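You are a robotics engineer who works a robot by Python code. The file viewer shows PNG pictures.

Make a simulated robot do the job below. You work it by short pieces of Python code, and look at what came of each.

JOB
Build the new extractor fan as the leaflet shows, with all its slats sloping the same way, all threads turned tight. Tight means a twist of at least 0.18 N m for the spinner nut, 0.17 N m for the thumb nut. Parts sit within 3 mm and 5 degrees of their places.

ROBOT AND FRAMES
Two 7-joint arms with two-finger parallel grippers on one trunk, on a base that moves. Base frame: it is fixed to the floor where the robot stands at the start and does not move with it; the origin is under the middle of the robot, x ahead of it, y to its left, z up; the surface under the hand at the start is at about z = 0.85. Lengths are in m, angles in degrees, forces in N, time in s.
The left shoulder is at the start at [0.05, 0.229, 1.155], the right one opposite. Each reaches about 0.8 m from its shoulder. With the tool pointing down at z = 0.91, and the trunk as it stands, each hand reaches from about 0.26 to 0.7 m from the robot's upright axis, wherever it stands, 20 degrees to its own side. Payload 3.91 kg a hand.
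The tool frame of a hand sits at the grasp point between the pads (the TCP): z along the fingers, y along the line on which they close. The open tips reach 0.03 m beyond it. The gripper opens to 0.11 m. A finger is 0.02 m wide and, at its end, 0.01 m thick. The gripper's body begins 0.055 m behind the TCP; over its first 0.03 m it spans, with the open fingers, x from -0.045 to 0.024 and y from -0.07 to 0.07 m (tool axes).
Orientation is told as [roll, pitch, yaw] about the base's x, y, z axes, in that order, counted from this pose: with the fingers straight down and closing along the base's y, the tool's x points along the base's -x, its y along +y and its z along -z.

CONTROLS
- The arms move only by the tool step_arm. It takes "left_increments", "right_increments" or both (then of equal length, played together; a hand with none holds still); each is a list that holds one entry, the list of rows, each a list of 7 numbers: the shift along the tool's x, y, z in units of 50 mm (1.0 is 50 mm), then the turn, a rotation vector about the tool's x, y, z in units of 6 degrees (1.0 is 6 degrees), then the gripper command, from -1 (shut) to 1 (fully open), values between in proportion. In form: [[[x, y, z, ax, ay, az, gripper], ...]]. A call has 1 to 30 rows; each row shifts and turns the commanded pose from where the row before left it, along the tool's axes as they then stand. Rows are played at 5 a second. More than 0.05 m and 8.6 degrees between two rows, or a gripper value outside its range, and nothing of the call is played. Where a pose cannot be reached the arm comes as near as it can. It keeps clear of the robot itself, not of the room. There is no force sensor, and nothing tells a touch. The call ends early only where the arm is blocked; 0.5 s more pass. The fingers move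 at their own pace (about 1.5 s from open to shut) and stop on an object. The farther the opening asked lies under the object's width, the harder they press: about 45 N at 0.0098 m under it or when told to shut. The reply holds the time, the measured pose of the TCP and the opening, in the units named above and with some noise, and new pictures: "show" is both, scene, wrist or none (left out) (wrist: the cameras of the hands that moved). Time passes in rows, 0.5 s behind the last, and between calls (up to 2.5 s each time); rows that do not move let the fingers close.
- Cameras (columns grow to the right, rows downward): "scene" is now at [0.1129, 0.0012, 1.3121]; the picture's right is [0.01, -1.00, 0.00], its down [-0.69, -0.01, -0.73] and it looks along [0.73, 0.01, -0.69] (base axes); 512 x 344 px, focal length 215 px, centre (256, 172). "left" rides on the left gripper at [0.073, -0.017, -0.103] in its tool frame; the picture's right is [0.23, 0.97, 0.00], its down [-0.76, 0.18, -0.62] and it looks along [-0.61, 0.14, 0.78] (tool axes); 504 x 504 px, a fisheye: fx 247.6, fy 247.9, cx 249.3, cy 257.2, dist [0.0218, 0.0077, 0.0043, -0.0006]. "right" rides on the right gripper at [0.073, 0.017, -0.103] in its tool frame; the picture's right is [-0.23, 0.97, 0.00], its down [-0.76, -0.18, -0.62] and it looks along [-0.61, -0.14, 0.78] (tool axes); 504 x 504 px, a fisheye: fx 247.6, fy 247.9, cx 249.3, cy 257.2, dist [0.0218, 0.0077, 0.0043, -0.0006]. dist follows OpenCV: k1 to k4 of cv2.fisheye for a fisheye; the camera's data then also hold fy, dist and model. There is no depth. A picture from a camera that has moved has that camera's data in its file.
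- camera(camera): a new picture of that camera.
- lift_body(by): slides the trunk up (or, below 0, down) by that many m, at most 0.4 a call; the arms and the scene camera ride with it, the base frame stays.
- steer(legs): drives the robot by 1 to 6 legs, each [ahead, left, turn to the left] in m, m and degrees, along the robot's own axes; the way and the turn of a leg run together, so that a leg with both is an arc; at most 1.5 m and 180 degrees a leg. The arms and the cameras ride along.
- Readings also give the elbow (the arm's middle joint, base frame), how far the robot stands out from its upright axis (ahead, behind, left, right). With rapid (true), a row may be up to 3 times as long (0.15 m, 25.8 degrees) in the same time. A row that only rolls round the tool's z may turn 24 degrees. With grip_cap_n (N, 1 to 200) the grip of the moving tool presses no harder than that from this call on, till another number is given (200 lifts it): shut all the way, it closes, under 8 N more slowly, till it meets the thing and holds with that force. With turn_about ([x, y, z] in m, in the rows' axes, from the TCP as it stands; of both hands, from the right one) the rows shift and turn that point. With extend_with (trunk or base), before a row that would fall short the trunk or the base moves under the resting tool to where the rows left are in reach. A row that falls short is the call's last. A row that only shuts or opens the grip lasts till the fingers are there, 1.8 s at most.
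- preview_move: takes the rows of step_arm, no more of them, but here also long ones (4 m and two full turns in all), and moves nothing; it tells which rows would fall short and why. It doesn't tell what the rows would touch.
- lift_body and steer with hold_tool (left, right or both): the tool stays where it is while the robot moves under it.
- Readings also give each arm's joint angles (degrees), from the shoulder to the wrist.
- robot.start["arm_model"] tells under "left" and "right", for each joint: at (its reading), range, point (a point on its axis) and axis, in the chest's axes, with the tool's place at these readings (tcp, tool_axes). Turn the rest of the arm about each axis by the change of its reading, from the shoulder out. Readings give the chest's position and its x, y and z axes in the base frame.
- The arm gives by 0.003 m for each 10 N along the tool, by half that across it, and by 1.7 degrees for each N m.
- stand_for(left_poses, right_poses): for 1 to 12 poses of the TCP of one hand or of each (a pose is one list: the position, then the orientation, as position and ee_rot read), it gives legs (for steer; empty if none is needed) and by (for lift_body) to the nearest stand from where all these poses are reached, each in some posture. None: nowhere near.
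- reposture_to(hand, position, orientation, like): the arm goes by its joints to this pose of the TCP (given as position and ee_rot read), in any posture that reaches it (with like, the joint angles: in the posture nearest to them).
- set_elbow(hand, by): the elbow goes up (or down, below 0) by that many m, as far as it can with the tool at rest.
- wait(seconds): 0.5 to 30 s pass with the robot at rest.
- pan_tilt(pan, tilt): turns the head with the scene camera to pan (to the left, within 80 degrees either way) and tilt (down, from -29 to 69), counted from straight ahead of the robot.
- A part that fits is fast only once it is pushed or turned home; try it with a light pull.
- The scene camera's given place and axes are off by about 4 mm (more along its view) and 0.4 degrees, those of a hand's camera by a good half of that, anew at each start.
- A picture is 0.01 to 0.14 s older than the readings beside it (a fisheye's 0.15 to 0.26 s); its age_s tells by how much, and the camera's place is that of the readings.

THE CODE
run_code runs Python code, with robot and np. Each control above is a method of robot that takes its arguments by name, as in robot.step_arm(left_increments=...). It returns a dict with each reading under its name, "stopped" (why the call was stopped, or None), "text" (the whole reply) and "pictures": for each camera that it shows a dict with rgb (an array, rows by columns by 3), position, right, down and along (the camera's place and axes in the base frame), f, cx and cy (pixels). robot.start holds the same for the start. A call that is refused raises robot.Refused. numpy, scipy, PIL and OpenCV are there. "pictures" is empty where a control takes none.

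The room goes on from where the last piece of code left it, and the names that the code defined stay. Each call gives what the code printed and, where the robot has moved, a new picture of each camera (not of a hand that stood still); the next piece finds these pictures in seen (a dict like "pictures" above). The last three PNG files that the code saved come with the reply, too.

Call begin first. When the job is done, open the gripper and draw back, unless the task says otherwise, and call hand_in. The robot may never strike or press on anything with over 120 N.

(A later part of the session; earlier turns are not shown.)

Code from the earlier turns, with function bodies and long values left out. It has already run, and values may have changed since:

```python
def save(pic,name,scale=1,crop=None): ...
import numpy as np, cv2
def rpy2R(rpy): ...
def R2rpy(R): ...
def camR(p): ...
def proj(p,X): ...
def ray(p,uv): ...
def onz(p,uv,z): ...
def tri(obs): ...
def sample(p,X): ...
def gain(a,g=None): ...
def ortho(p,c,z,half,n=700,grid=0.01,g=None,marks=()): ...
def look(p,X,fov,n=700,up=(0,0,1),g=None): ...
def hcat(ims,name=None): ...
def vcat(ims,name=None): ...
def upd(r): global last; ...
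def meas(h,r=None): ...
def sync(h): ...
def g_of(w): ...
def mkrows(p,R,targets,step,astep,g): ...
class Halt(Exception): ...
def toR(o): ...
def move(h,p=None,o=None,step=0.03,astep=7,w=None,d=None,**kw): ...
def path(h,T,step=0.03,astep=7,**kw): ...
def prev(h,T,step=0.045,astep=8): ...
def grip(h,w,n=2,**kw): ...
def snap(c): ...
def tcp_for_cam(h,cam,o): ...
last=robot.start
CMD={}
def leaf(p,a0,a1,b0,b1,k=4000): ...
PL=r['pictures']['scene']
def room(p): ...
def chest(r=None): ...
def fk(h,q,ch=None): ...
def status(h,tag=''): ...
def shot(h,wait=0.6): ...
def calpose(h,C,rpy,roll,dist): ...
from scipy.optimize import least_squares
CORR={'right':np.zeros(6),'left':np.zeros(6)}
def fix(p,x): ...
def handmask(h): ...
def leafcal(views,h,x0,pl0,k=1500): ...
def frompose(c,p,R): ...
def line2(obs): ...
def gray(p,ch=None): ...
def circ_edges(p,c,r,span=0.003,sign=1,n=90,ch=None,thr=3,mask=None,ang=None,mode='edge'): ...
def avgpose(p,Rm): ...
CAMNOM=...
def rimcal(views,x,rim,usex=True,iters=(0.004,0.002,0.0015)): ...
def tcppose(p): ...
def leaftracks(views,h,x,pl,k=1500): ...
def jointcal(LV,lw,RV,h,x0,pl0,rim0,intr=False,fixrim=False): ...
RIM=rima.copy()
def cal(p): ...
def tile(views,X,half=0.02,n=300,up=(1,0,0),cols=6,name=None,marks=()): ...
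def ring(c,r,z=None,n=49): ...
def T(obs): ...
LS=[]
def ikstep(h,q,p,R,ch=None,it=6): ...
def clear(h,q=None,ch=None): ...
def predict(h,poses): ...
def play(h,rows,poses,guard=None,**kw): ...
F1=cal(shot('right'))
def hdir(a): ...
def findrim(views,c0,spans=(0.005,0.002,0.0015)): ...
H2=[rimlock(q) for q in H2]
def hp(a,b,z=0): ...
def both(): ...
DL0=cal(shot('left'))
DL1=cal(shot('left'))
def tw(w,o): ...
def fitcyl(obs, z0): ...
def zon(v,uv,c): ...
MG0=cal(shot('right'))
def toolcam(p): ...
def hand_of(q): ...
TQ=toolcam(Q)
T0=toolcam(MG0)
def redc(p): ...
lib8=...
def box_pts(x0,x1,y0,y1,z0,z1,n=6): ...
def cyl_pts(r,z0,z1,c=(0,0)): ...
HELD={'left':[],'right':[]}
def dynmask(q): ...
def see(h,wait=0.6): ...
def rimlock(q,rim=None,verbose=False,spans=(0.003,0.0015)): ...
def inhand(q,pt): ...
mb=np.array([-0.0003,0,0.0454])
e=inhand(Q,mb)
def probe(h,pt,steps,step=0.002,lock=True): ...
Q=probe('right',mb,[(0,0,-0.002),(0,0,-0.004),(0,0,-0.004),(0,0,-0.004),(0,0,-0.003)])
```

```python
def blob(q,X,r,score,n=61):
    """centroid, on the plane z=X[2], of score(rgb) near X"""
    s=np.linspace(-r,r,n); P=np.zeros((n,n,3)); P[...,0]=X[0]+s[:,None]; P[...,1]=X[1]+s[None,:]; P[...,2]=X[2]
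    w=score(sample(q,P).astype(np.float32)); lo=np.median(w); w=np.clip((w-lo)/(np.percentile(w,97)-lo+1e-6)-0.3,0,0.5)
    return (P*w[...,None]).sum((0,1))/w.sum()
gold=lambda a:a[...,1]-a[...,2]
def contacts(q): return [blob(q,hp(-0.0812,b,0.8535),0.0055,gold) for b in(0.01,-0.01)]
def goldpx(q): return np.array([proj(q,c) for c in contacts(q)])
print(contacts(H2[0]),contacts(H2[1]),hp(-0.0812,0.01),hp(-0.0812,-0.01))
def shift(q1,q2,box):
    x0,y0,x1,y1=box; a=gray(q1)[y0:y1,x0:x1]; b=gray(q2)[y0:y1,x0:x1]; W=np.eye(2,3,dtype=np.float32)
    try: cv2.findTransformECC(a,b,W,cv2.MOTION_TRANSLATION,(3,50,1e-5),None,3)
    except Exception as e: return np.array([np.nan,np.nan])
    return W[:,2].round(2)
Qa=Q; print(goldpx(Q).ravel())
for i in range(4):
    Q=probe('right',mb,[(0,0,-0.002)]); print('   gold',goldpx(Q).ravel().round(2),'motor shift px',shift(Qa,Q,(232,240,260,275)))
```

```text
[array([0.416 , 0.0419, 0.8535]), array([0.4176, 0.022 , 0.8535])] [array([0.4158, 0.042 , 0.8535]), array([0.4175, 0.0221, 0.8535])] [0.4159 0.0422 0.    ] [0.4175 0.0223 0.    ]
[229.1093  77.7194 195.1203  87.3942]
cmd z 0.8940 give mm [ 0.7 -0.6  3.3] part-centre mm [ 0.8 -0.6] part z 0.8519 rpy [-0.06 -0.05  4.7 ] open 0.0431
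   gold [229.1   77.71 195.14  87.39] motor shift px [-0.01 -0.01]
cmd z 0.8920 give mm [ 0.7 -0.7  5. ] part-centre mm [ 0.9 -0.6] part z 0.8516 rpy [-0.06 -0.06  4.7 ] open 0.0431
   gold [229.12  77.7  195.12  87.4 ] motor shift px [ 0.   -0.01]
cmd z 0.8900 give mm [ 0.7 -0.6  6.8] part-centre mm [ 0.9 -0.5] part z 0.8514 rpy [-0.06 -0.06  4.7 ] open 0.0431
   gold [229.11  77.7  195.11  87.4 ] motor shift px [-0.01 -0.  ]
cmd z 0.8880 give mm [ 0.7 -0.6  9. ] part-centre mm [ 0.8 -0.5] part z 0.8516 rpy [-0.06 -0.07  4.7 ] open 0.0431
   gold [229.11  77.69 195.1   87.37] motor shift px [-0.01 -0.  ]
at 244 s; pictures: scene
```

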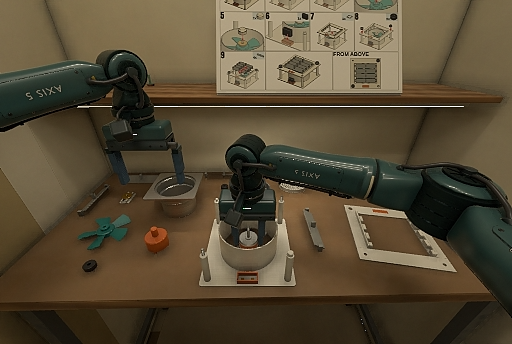

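```python
print(last['text'][:60], last['stopped'])
for i in range(6):
    Q=probe('right',mb,[(0,0,0.002)]); print('   gold',goldpx(Q).ravel().round(2),'motor shift px',shift(Qa,Q,(232,240,260,275)),'slat shift',shift(Qa,Q,(40,230,110,300)),last['right_position'])
```

```text
t: 243.6
left_position: [0.5277, 0.2484, 1.0289]
left_ee_rot None
cmd z 0.8900 give mm [ 0.7 -0.7  6.9] part-centre mm [ 0.8 -0.6] part z 0.8515 rpy [-0.06 -0.07  4.7 ] open 0.0431
   gold [229.12  77.68 195.11  87.38] motor shift px [0.01 0.02] slat shift [0.09 0.06] [0.4981, 0.0396, 0.8979]
cmd z 0.8920 give mm [ 0.7 -0.7  5. ] part-centre mm [ 0.8 -0.6] part z 0.8516 rpy [-0.06 -0.07  4.71] open 0.0431
   gold [229.1   77.68 195.13  87.36] motor shift px [0.02 0.01] slat shift [0.08 0.06] [0.4981, 0.0396, 0.8979]
cmd z 0.8940 give mm [ 0.7 -0.6  2.8] part-centre mm [ 0.8 -0.5] part z 0.8514 rpy [-0.06 -0.07  4.71] open 0.0431
   gold [229.12  77.69 195.12  87.37] motor shift px [0.03 0.02] slat shift [0.07 0.07] [0.4981, 0.0396, 0.8979]
cmd z 0.8960 give mm [ 0.7 -0.6  0.8] part-centre mm [ 0.9 -0.6] part z 0.8514 rpy [-0.06 -0.06  4.71] open 0.0431
   gold [229.12  77.7  195.14  87.37] motor shift px [0.01 0.01] slat shift [0.06 0.06] [0.4981, 0.0396, 0.8979]
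cmd z 0.8980 give mm [ 0.7 -0.7 -1. ] part-centre mm [ 0.9 -0.6] part z 0.8516 rpy [-0.06 -0.06  4.71] open 0.0431
   gold [229.14  77.69 195.13  87.38] motor shift px [0.03 0.02] slat shift [0.09 0.06] [0.4981, 0.0396, 0.8979]
cmd z 0.9000 give mm [ 0.6 -0.3 -1.7] part-centre mm [ 0.7 -0.2] part z 0.8529 rpy [-0.11  0.    4.71] open 0.0431
   gold [229.08  77.7  195.14  87.37] motor shift px [ 0.02 -0.03] slat shift [ 0.82 -1.43] [0.4975, 0.0404, 0.9006]
at 250 s; pictures: scene
```

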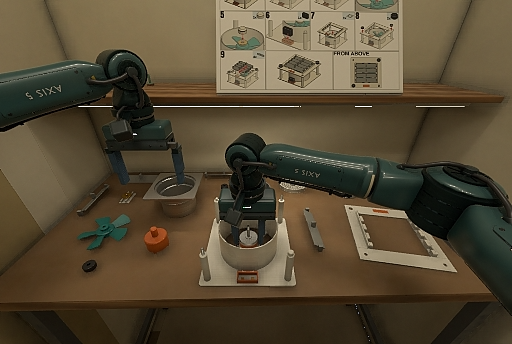

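```python
move('right',d=(0,0,-0.003),step=0.001)
grip('right',0.06,3); HELD['right']=[]
move('right',d=(0,0,0.09),step=0.02)
grip('right',0.11,2,quiet=True)
H3=[]
for p,o in [((0.52,0.03,0.98),(0,0,4.6)),((0.51,0.03,0.975),(0,-20,-45)),((0.48,0.02,0.98),(0,0,-100)),((0.47,0.04,0.98),(0,0,-170))]:
    move('right',p,o,astep=8,quiet=True); H3.append(see('right'))
RIM[:2]=findrim(H3,RIM)
H3=[rimlock(q,verbose=True) for q in H3]
vs=tile(H3,hp(0,0,0.90),0.03,480,name='a.png',marks=[hp(0,0,0.9165),hp(0,0,0.9065),ring(hp(0,0,0.8835),0.007)])
```

```text
right t=251 pos [0.4964 0.0402 0.8986] rpy [-0.1 -0.1  4.7] open 0.0431 err [-1.   1.4  1.6] [ 0.2 -0.1  0.1] J [90, 10, -87, 82, -90, 93, -108] elb [ 0.41 -0.25  1.07] clr wall,shelf (0.239, 0.111) 
 right t=252 pos [0.4967 0.0402 0.8986] rpy [-0.1 -0.1  4.7] open 0.0596 err [-0.7  1.4  1.6] [ 0.2 -0.1  0.1] J [90, 10, -87, 81, -90, 93, -108] elb [ 0.41 -0.25  1.07] clr wall,shelf (0.24, 0.111) 
 right t=253 pos [0.4977 0.0397 0.9891] rpy [0.  0.  4.7] open 0.0596 err [0.3 0.9 2.1] [0.3 0.  0.1] J [98, 8, -82, 78, -84, 101, -109] elb [ 0.4  -0.24  1.12] clr wall,shelf (0.247, 0.103) 
rim [0.4967 0.0389] med 0.41 [86, 88, 85, 89]
rimlock shift mm [-0.12 -0.01 -1.07] n 135 med 0.21
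rimlock shift mm [ 0.4  -0.62 -0.7 ] n 144 med 0.11
rimlock shift mm [-0.82  0.36  0.48] n 134 med 0.14
rimlock shift mm [ 0.9   0.02 -0.01] n 141 med 0.19
at 263 s; pictures: scene, right, a.png
```

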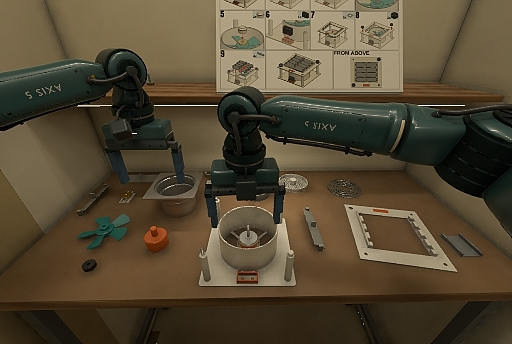

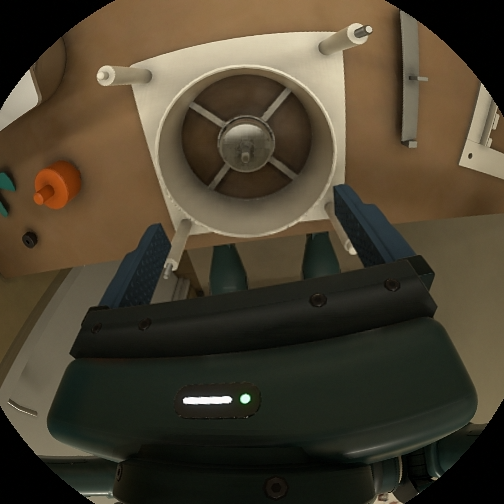

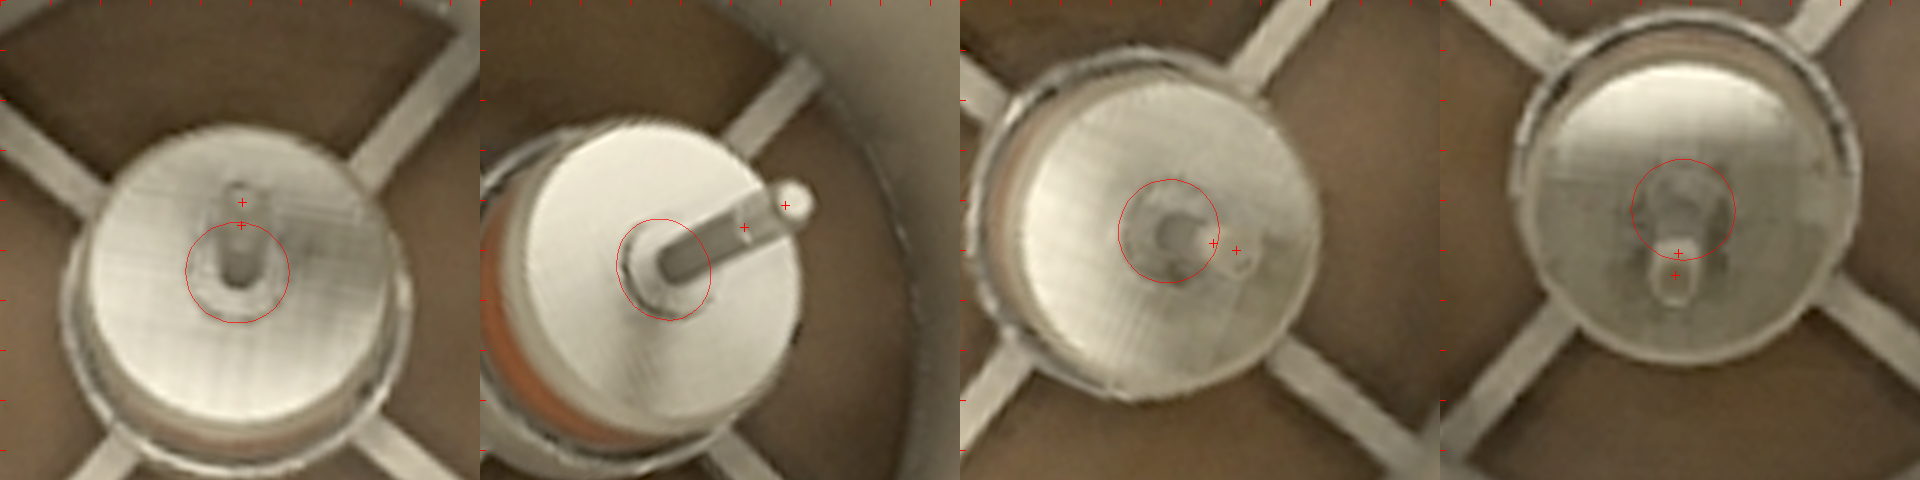

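```python
move('right',(0.50,-0.08,1.03),(0,0,-60),astep=8,quiet=True); move('right',(0.52,-0.18,1.03),(0,0,0))
vf=look(F1,(0.1,0,0.85),100,900)
print('back bench edge',room(onz(vf,[(20,395),(200,362),(330,335)],0.85)),room(onz(vf,[(178,655)],0.0)))
r=upd(robot.pan_tilt(pan=75,tilt=15)); PL2=r['pictures']['scene']
hcat([look(PL,(0.15,0.5,1.15),70,800),look(PL2,(0.15,0.5,1.15),70,800)],'a.png')
hcat([look(DL0,(0.15,0.5,0.6),60,640),look(DL1,(0.15,0.5,0.6),60,640),look(F1,(0.15,0.5,0.6),60,640)],'b.png')
r=upd(robot.pan_tilt(pan=0,tilt=35))
```

```text
right t=269 pos [ 0.52   -0.1797  1.0307] rpy [0.1 0.1 0.4] open 0.1094 err [-0.   0.3  0.7] [0.1 0.1 0.4] J [108, 42, -88, 92, -76, 103, -124] elb [ 0.34 -0.41  1.14] clr wall,shelf (0.082, 0.109) 
back bench edge [[-0.4443 -0.4996  0.85  ]
 [-0.444  -0.236   0.85  ]
 [-0.4673  0.0395  0.85  ]] [[-0.5086 -0.5626  0.    ]]
at 273 s; pictures: scene, right, a.png, b.png
```

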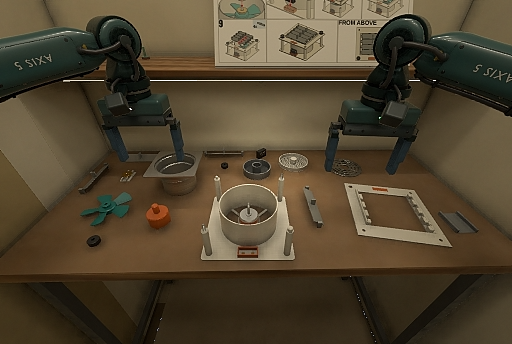

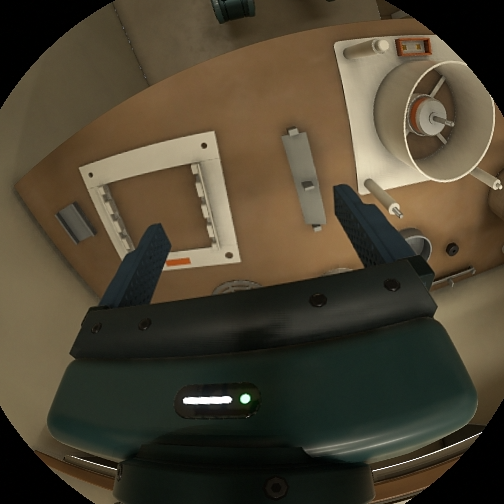

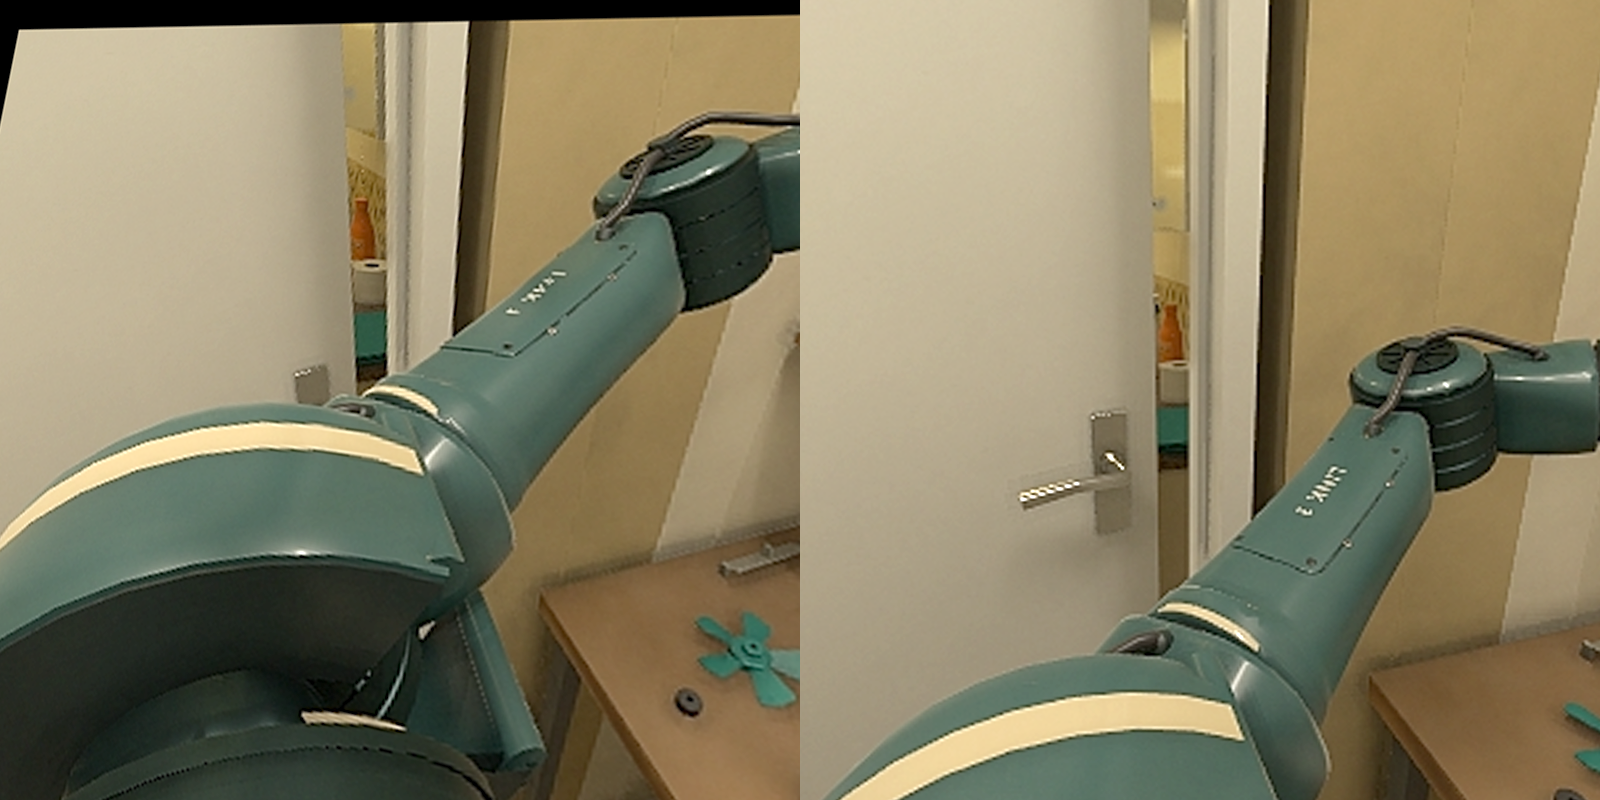

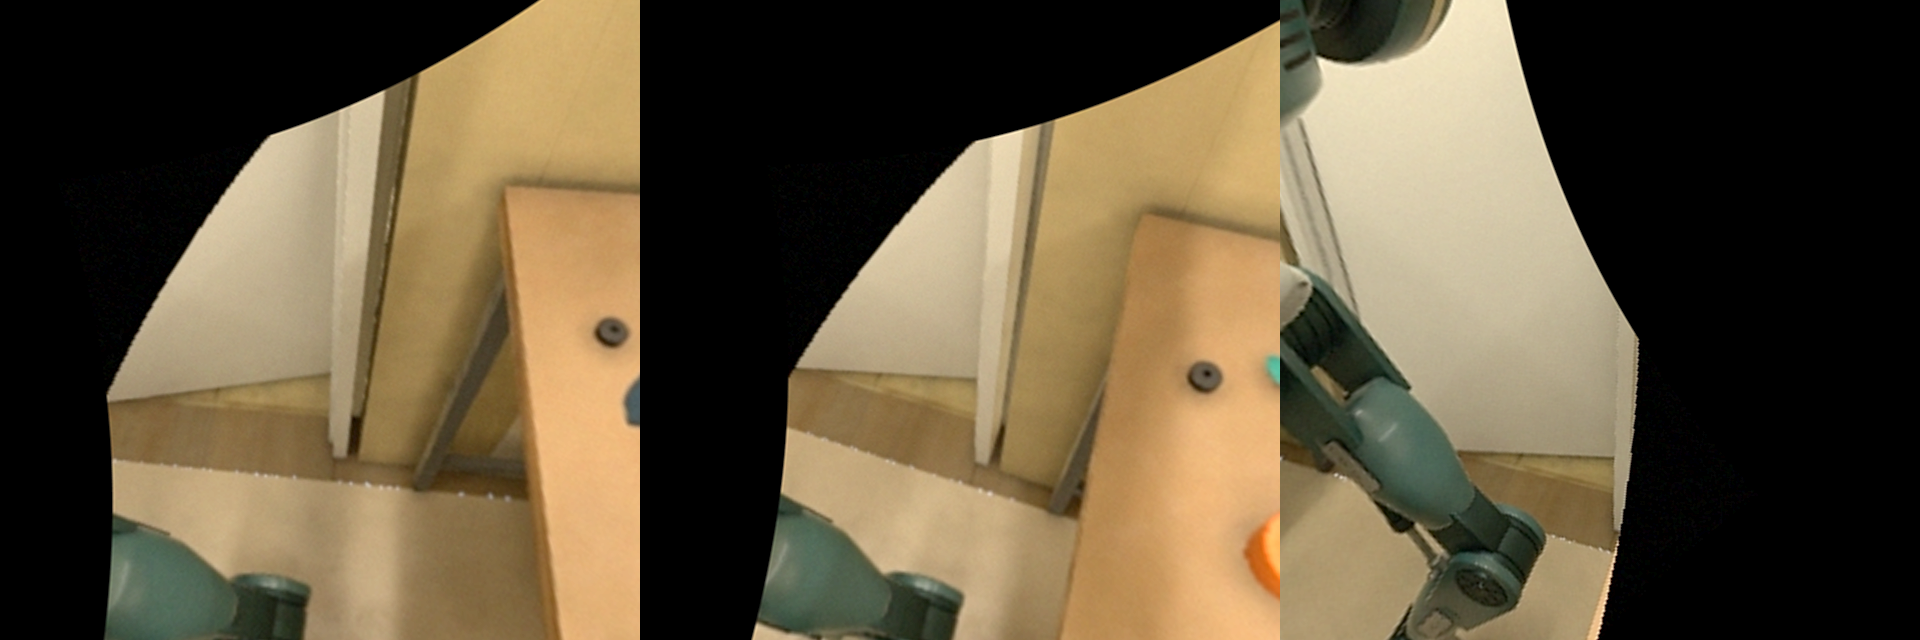

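```python
upd(robot.steer(legs=[[-0.08,-0.012,0]])); both()
move('left',(0.52,0.30,1.0),(0,0,5),quiet=True)
move('left',(0.5144,0.397,0.96),(0,0,10),step=0.02)
I0=see('left')
move('left',(0.5144,0.397,0.93),(0,0,-15),step=0.02)
I1=see('left')
vs=tile([I0,I1,LS[1]],(0.5144,0.397,0.87),0.03,640,name='a.png',marks=[(0.5144,0.3971,0.8749)])
```

```text
left t=274 pos [0.4512 0.2307 1.0285] rpy [-0.3  0.   4.8] open 0.1099 err [0. 0. 0.] [0. 0. 0.] J [112, 39, -98, 80, -74, 99, -138] elb [0.21 0.4  1.17] clr wall,shelf (0.066, 0.142) 
 right t=274 pos [ 0.442  -0.1962  1.0311] rpy [0.  0.  0.3] open 0.1094 err [0. 0. 0.] [0. 0. 0.] J [108, 42, -88, 92, -76, 103, -124] elb [ 0.27 -0.43  1.15] clr wall,shelf (0.07, 0.183) 
base [-0.0485, -0.0299, 4.5] chest [-0.0485, -0.0314, 1.0695] [0.566, 0.295, 0.474, 0.483] {} None
 left t=277 pos [0.5133 0.3967 0.96  ] rpy [-0.1  0.2  9.9] open 0.1099 err [-1.1 -0.3 -0. ] [-0.1  0.2 -0.1] J [103, 40, -100, 49, -81, 95, -166] elb [0.21 0.4  1.12] clr wall,shelf (0.063, 0.055) 
PREVIEW: left hand would fall short: row 2, 3, 4 (row 2: joint 7 at its end (1 is at the shoulder); short by 0.006 m and 5.0 degrees; another posture of the arm reaches the last pose; with extend_with the robot looks for a place from which the rows are in reach)
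Traceback (most recent call last):
  File "code50", line 6, in <module>
    move('left',(0.5144,0.397,0.93),(0,0,-15),step=0.02)
    ~~~~^^^^^^^^^^^^^^^^^^^^^^^^^^^^^^^^^^^^^^^^^^^^^^^^
Halt: preview
at 278 s; pictures: scene, right, left
```

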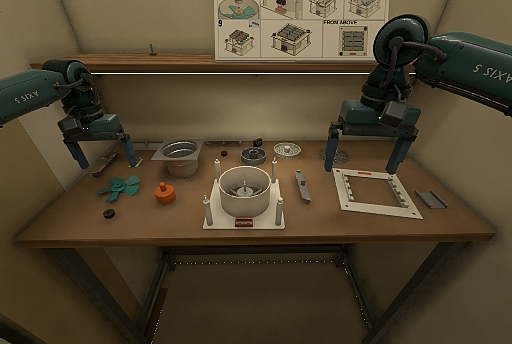

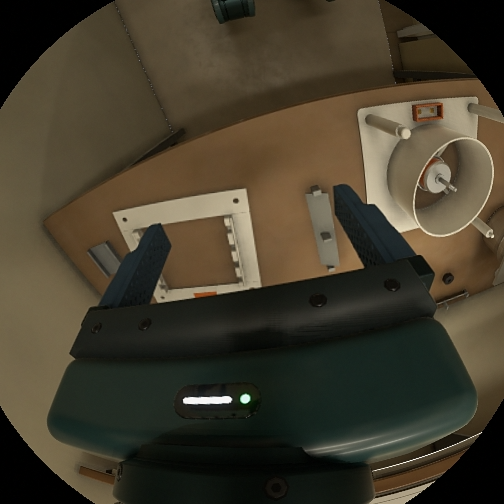

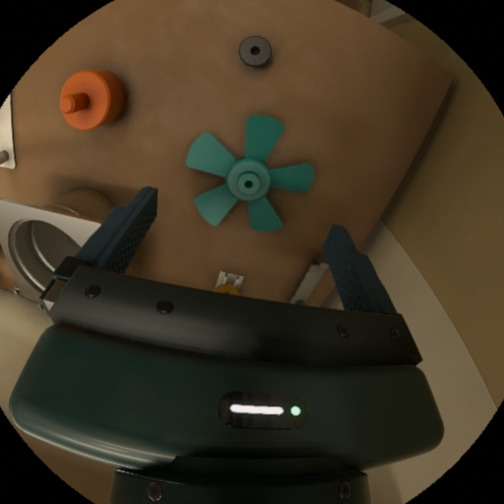

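```python
grip('left',0.06,2,quiet=True)
move('left',(0.5144,0.385,0.94),(0,-20,80),step=0.02)
I1=see('left')
vs=tile([I0,I1,LS[1]],(0.5144,0.397,0.87),0.03,640,name='a.png',marks=[(0.5144,0.3971,0.8749)])
```

```text
left t=282 pos [0.5142 0.3852 0.9409] rpy [  0.1 -20.3  80.2] open 0.0603 err [-0.2  0.2  0.9] [0.3 0.  0.2] J [106, 39, -110, 65, -94, 90, -80] elb [0.21 0.4  1.13] clr wall,shelf (0.064, 0.075)
at 282 s; pictures: scene, left, a.png
```

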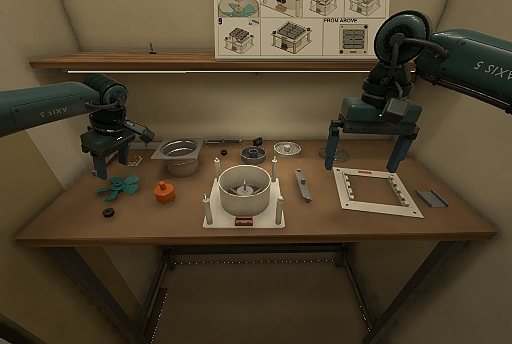

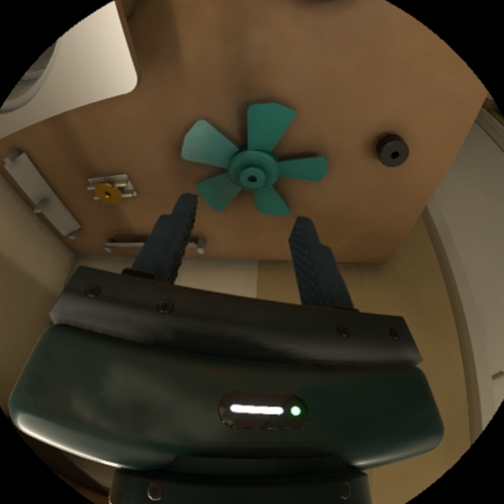

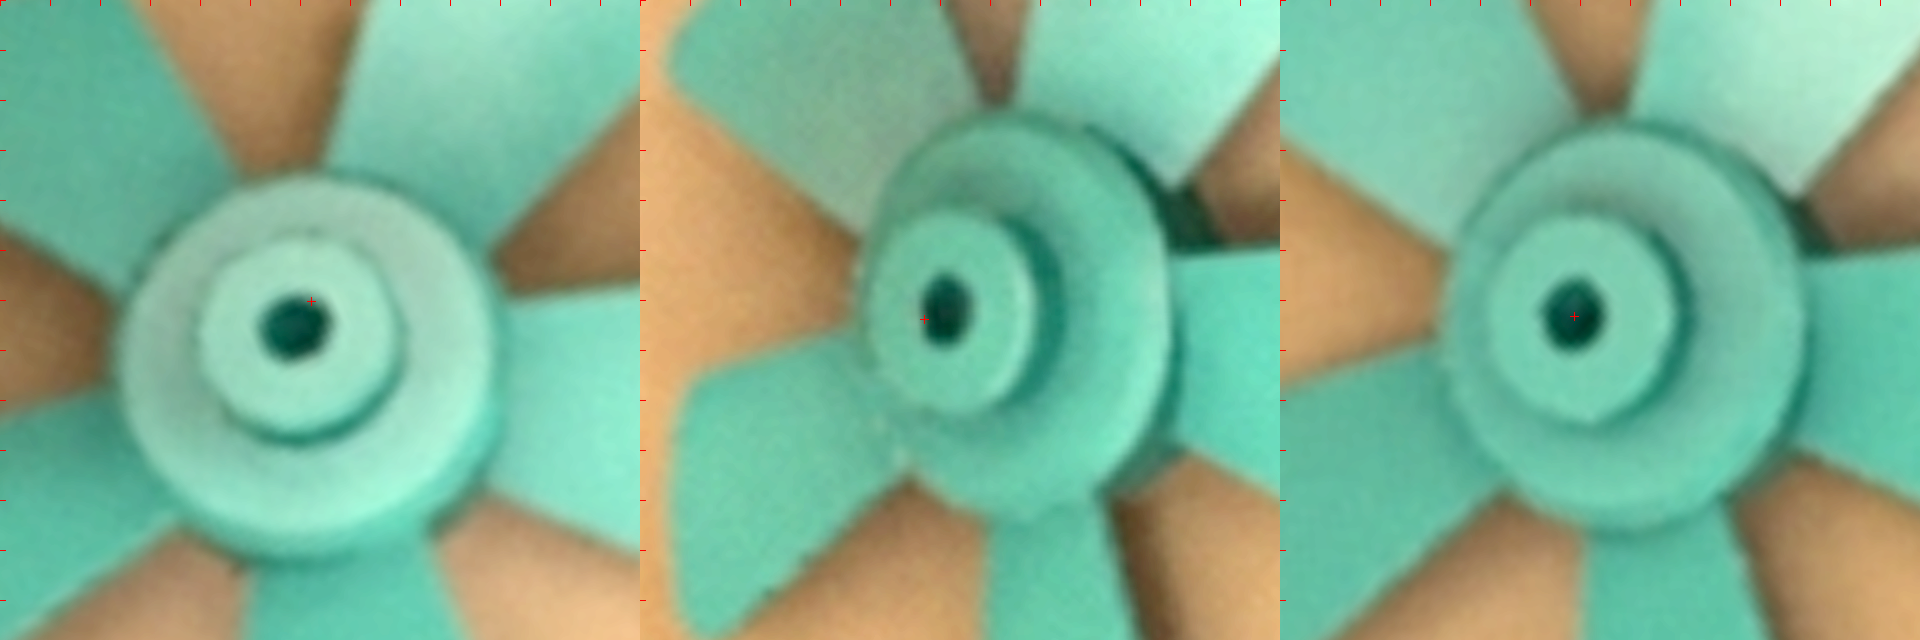

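```python
a,b,c=vs
it,e=tri([(a,(296,327)),(b,(305,311)),(c,(293,314))]); print('top',it,e)
print(tri([(a,(296,327)),(b,(305,311))]))
hz=fitcyl([(a,(120,365),0),(a,(494,362),0),(a,(305,176),0),(a,(300,552),0),(b,(530,325),0),(b,(368,113),0),(b,(385,520),0),(c,(522,325),0),(c,(335,122),0),(c,(345,528),0),(c,(168,330),0)],[0.512,0.398,0.018,0.866])
bz=fitcyl([(a,(200,335),0),(a,(394,335),0),(a,(298,236),0),(a,(298,430),0),(b,(394,312),0),(b,(310,210),0),(b,(318,414),0),(c,(394,318),0),(c,(295,213),0),(c,(305,423),0),(c,(208,318),0)],[0.512,0.398,0.009,0.872])
print('boss foot',onz(b,(423,315),hz[3])-np.r_[hz[:2],0])
vs2=tile([I0,I1],(0.513,0.398,0.86),0.07,900,name='a.png')
```

```text
top [0.515  0.4    0.8687] [8.13, 3.57, 6.21]
(array([0.5149, 0.3997, 0.8685]), [5.43, 5.39])
[0.5147 0.4003 0.0196 0.8594] [-1.2 -0.7 -0.4  0.3  0.1  0.7  0.4 -0.4  0.6  0.2  0.3]
[0.5148 0.4001 0.0098 0.8676] [-0.9  0.  -0.6  0.5  0.1  0.3 -0.5 -0.2  0.4  0.1  0.7]
boss foot [ 0.0002 -0.0073  0.8594]
at 282 s; pictures: a.png
```

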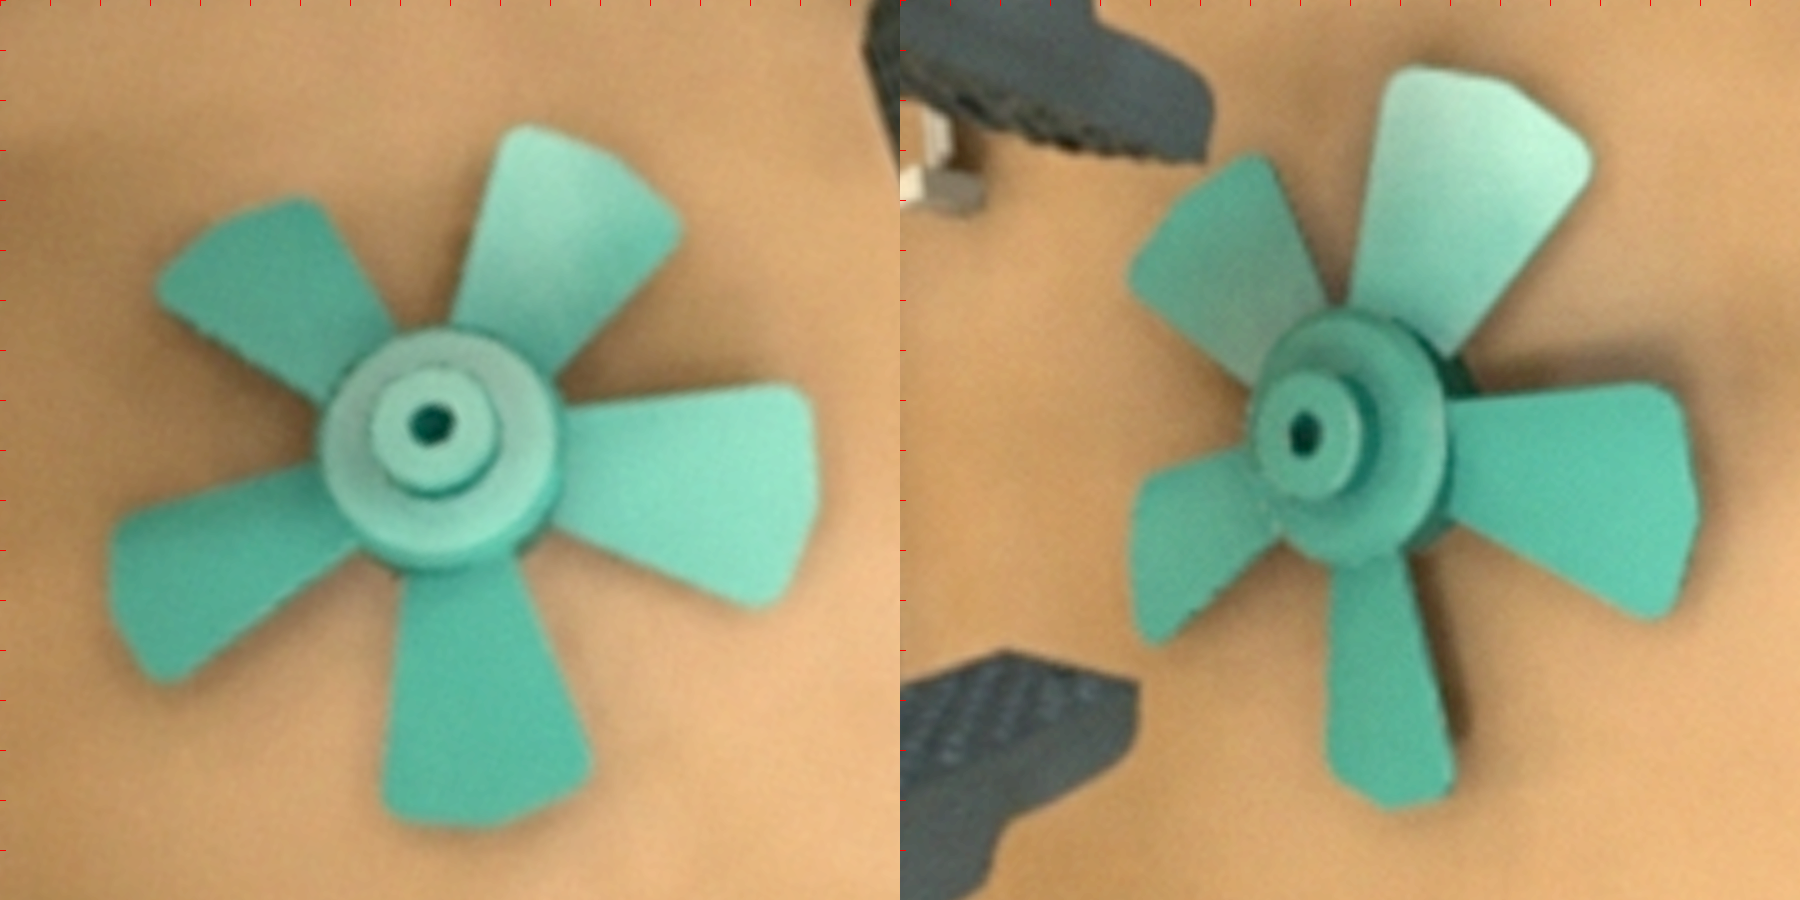

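```python
move('left',(0.5147,0.400,0.925),(0,0,20),step=0.015,w=0.028)
move('left',(0.5147,0.400,0.905),step=0.005)
I2=see('left')
dark=lambda a:-a.mean(2)
for z in (0.868,0.872,0.875): print(z,blob(I2,np.array([0.5147,0.400,z]),0.007,dark),blob(I0,np.array([0.5147,0.400,z]),0.007,dark),blob(I1,np.array([0.5147,0.400,z]),0.007,dark))
tile([I2],(0.5147,0.400,0.87),0.035,800,name='a.png',marks=[(0.5147,0.400,0.8687)]);
```

```text
left t=285 pos [0.5141 0.4002 0.9249] rpy [ 0.1  0.  19.8] open 0.0283 err [-0.6  0.2 -0.1] [ 0.1  0.  -0.2] J [100, 41, -102, 51, -81, 91, -155] elb [0.21 0.4  1.11] clr wall,shelf (0.058, 0.059) 
 left t=286 pos [0.5126 0.401  0.9043] rpy [ 0.   0.  19.9] open 0.0283 err [-2.1  1.  -0.7] [-0.   0.  -0.1] J [99, 41, -104, 52, -80, 88, -155] elb [0.21 0.41 1.1 ] clr wall,shelf (0.056, 0.066) 
0.868 [0.5177 0.3962 0.868 ] [0.5145 0.3997 0.868 ] [0.5153 0.4006 0.868 ]
0.872 [0.5169 0.396  0.872 ] [0.513 0.399 0.872] [0.5152 0.3972 0.872 ]
0.875 [0.5163 0.3957 0.875 ] [0.5119 0.3986 0.875 ] [0.5154 0.3956 0.875 ]
at 286 s; pictures: scene, left, a.png
```

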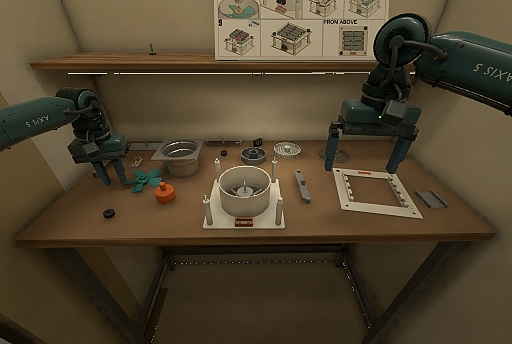

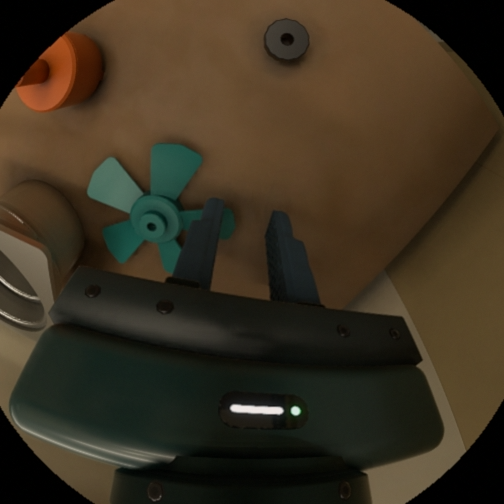

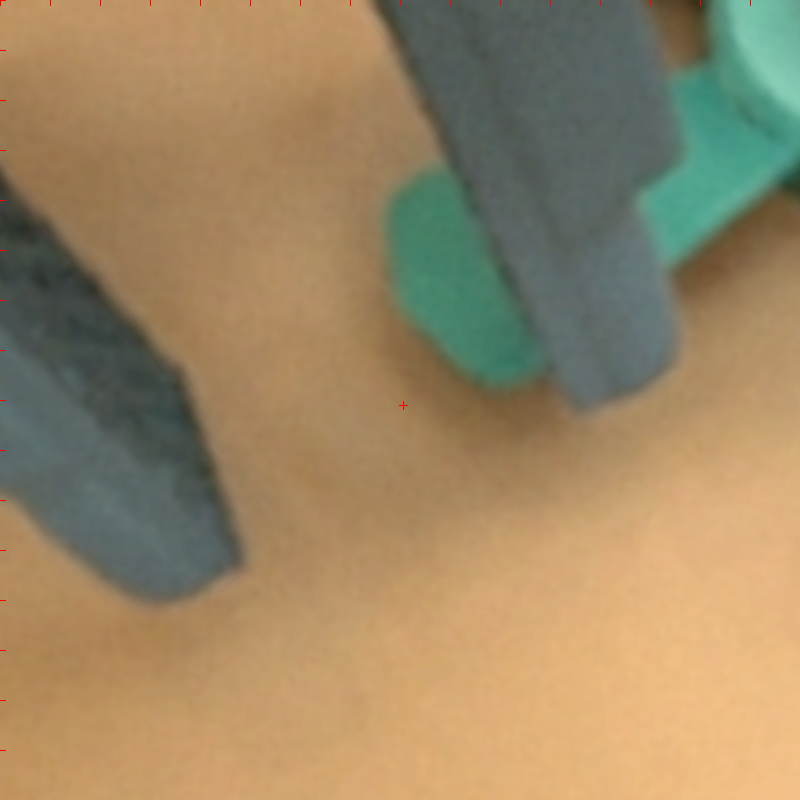

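```python
move('left',d=(0,0,0.075),step=0.01)
I3=see('left'); upd(robot.wait(seconds=2)); I4=see('left')
grip('left',0.09,2,quiet=True)
move('left',(0.53,0.36,0.985),(0,-10,60),step=0.02); I5=see('left')
hcat([ortho(q,(0.53,0.34),0.86,0.14,640,0.02) for q in (I0,I4,I5)],'a.png')
hcat([ortho(q,(0.58,0.28),0.928,0.1,640,0.02) for q in (LS[1],I4,I5)],'b.png')
print(shift(I3,I4,(120,130,230,230)))
```

```text
left t=288 pos [0.5133 0.3994 0.98  ] rpy [ 0.1 -0.1 19.9] open 0.0283 err [-1.4 -0.6 -0. ] [ 0.1 -0.1 -0.1] J [106, 38, -102, 47, -80, 96, -157] elb [0.22 0.4  1.14] clr wall,shelf (0.067, 0.056) 
 left t=294 pos [0.5289 0.3597 0.9845] rpy [  0.1 -10.3  60.2] open 0.09 err [-1.1 -0.3 -0.5] [ 0.3 -0.1  0.2] J [108, 37, -105, 57, -86, 92, -105] elb [0.22 0.39 1.14] clr wall,shelf (0.075, 0.063) 
[-0.08  0.  ]
at 295 s; pictures: scene, left, a.png, b.png
```

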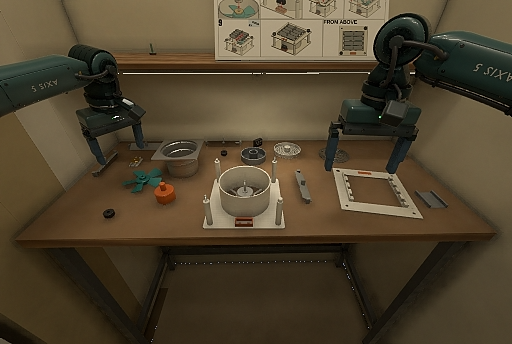

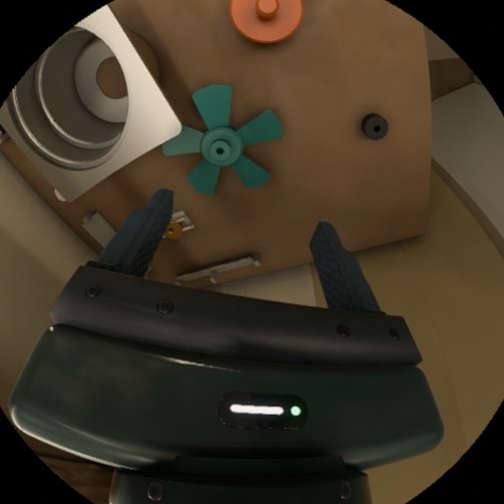

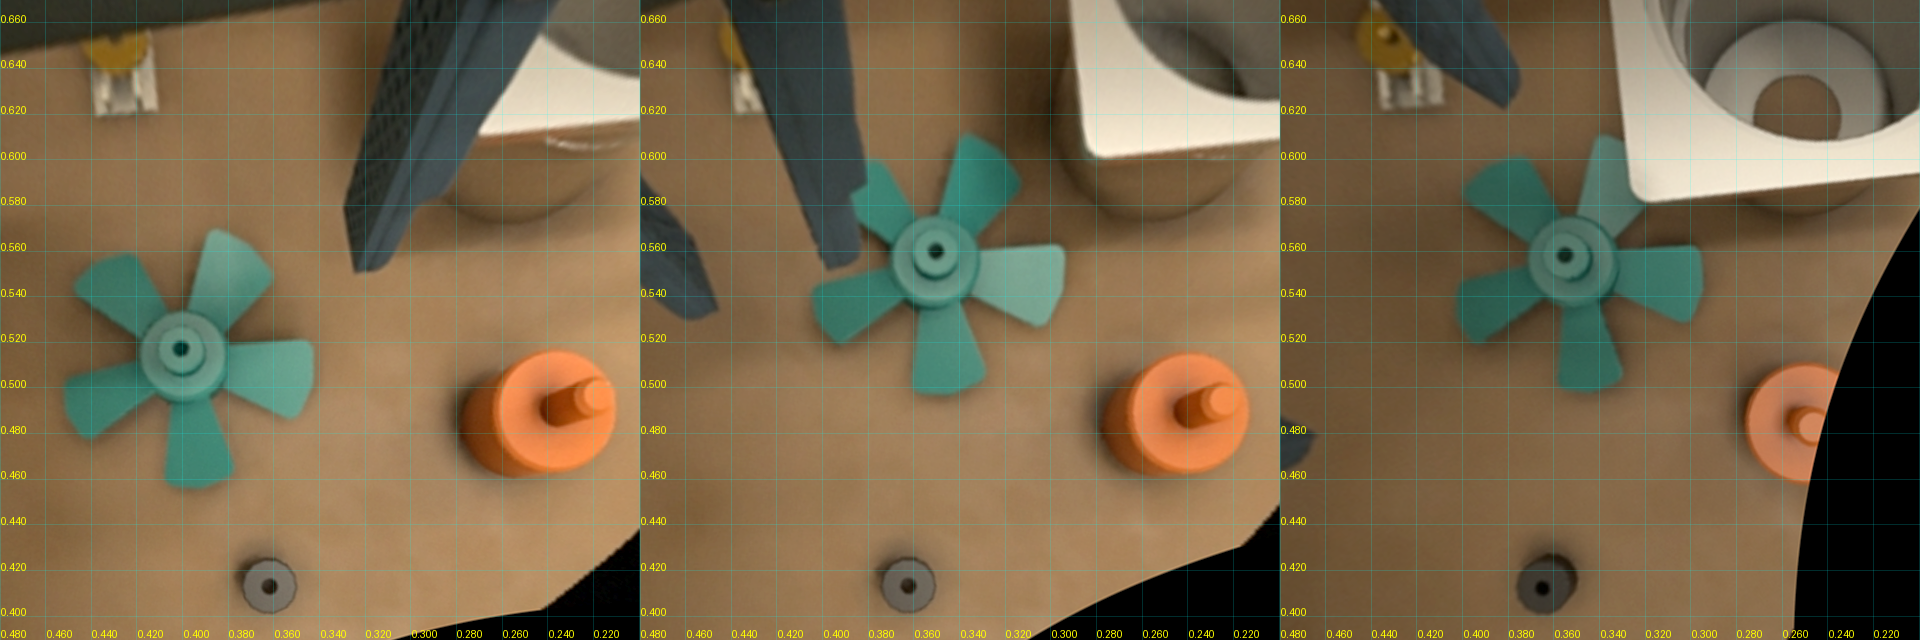

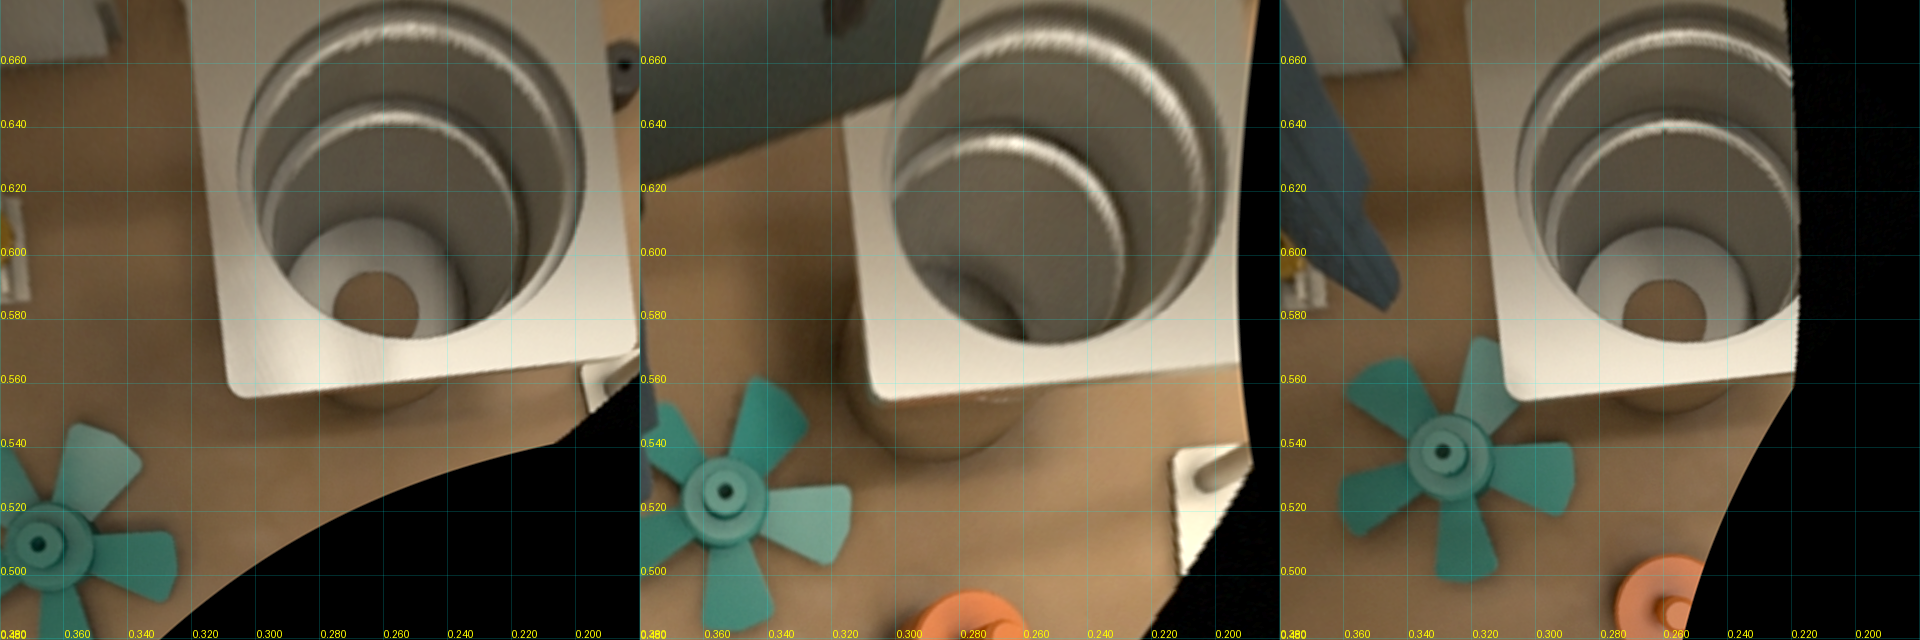

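```python
def triblob(views,X,r,score,zs=None):
    X=np.array(X,float)
    for it in range(4):
        obs=[(q,proj(q,blob(q,X,r,score))) for q in views]; X,e=tri(obs)
    return X,e
grip('left',0.03,2,quiet=True)
move('left',(0.556,0.351,0.94),(0,0,85),step=0.015); I6=see('left')
X=np.array([0.556,0.351,0.872]); print([blob(q,X,0.007,dark) for q in (I4,I5,I6)])
print(triblob([I4,I5,I6],X,0.006,dark))
move('left',(0.556,0.351,0.912),step=0.007); I7=see('left')
X,e=triblob([I4,I5,I6,I7],X,0.006,dark); print(X,e,[blob(q,X,0.006,dark) for q in (I4,I5,I6,I7)])
tile([I6,I7],X,0.035,700,name='a.png',marks=[X]);
```

```text
left t=298 pos [0.5568 0.3513 0.9402] rpy [-0.1 -0.3 85.1] open 0.0304 err [0.8 0.3 0.2] [ 0.3 -0.1  0.1] J [100, 27, -102, 34, -79, 93, -93] elb [0.26 0.34 1.11] clr wall,shelf (0.124, 0.017) 
[array([0.5541, 0.3509, 0.872 ]), array([0.5549, 0.3506, 0.872 ]), array([0.5558, 0.3507, 0.872 ])]
(array([0.5554, 0.3512, 0.8701]), [0.53, 0.16, 0.52])
 left t=300 pos [0.5569 0.3525 0.9124] rpy [-0.1 -0.3 85.1] open 0.0304 err [0.9 1.5 0.4] [ 0.3 -0.1  0.1] J [97, 28, -102, 36, -80, 90, -92] elb [0.25 0.35 1.1 ] clr wall,shelf (0.119, 0.029) 
[0.5557 0.3515 0.8702] [0.91, 0.28, 0.08, 1.61] [array([0.555 , 0.3509, 0.8702]), array([0.5554, 0.3513, 0.8702]), array([0.5557, 0.3515, 0.8702]), array([0.5563, 0.3524, 0.8702])]
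at 301 s; pictures: scene, left, a.png
```

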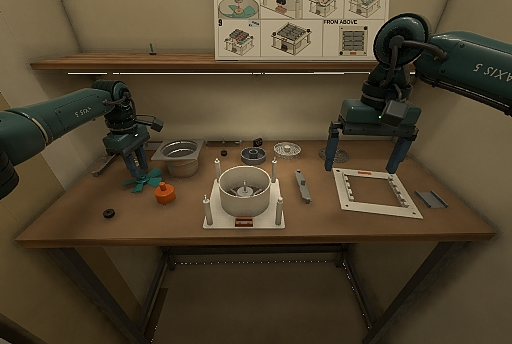

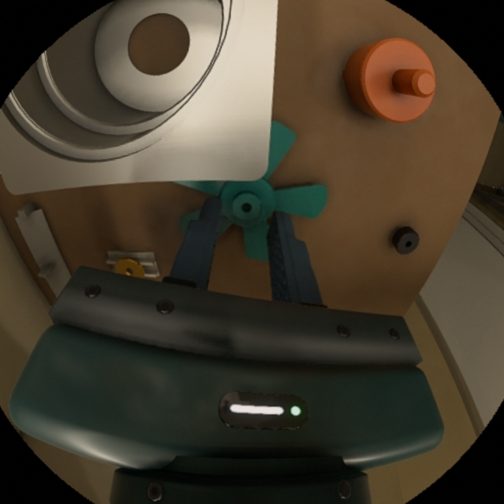

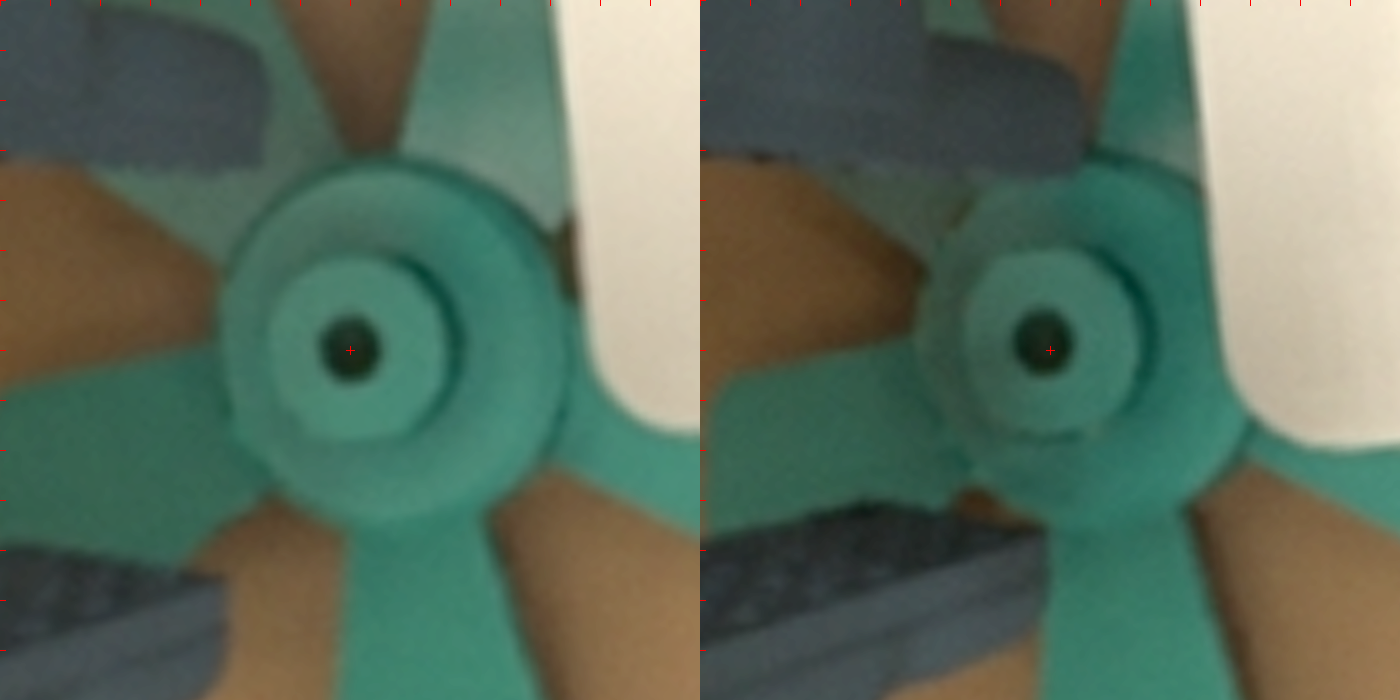

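```python
def touch(h,d,nmax,box,thr=0.25,step=0.002):
    """step by d until the picture stops changing"""
    q0=see(h,0.5)
    for i in range(nmax):
        move(h,d=d,step=step,quiet=True,tol=0.015); q=see(h,0.5); s=shift(q0,q,box); p,R=hand_of(q)
        print('cmd',CMD[h][0],'give',np.round((p-CMD[h][0])*1000,1),'px',s)
        if np.linalg.norm(s)<thr: return q
        q0=q
    return q
move('left',(0.5556,0.351,0.900),step=0.004,w=0.026)
I8=touch('left',(0,0,-0.0015),8,(340,30,440,130))
tile([I8],X,0.035,700,name='a.png',marks=[X]);
```

```text
left t=302 pos [0.5564 0.3521 0.9   ] rpy [-0.1 -0.3 85.1] open 0.026 err [ 0.8  1.1 -0. ] [ 0.3 -0.1  0.1] J [96, 28, -102, 37, -80, 89, -91] elb [0.25 0.35 1.09] clr wall,shelf (0.117, 0.037) 
cmd [0.5556 0.351  0.8985] give [-0.   0.8 -0.3] px [1.43 0.3 ]
cmd [0.5556 0.351  0.897 ] give [-0.3  0.6  0.2] px [0.91 0.08]
cmd [0.5556 0.351  0.8955] give [-0.   0.4  0.6] px [0.9  0.14]
cmd [0.5556 0.351  0.894 ] give [-0.7  1.   0.3] px [1.78 0.28]
cmd [0.5556 0.351  0.8925] give [-0.3  0.2  0.2] px [1.2  0.44]
cmd [0.5556 0.351  0.891 ] give [-0.5  0.1  1.5] px [-0.46 -0.21]
cmd [0.5556 0.351  0.8895] give [-0.5  0.1  3. ] px [0.34 0.3 ]
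cmd [0.5556 0.351  0.888 ] give [-0.5  0.1  4.5] px [-0.35 -0.22]
at 310 s; pictures: scene, left, a.png
```

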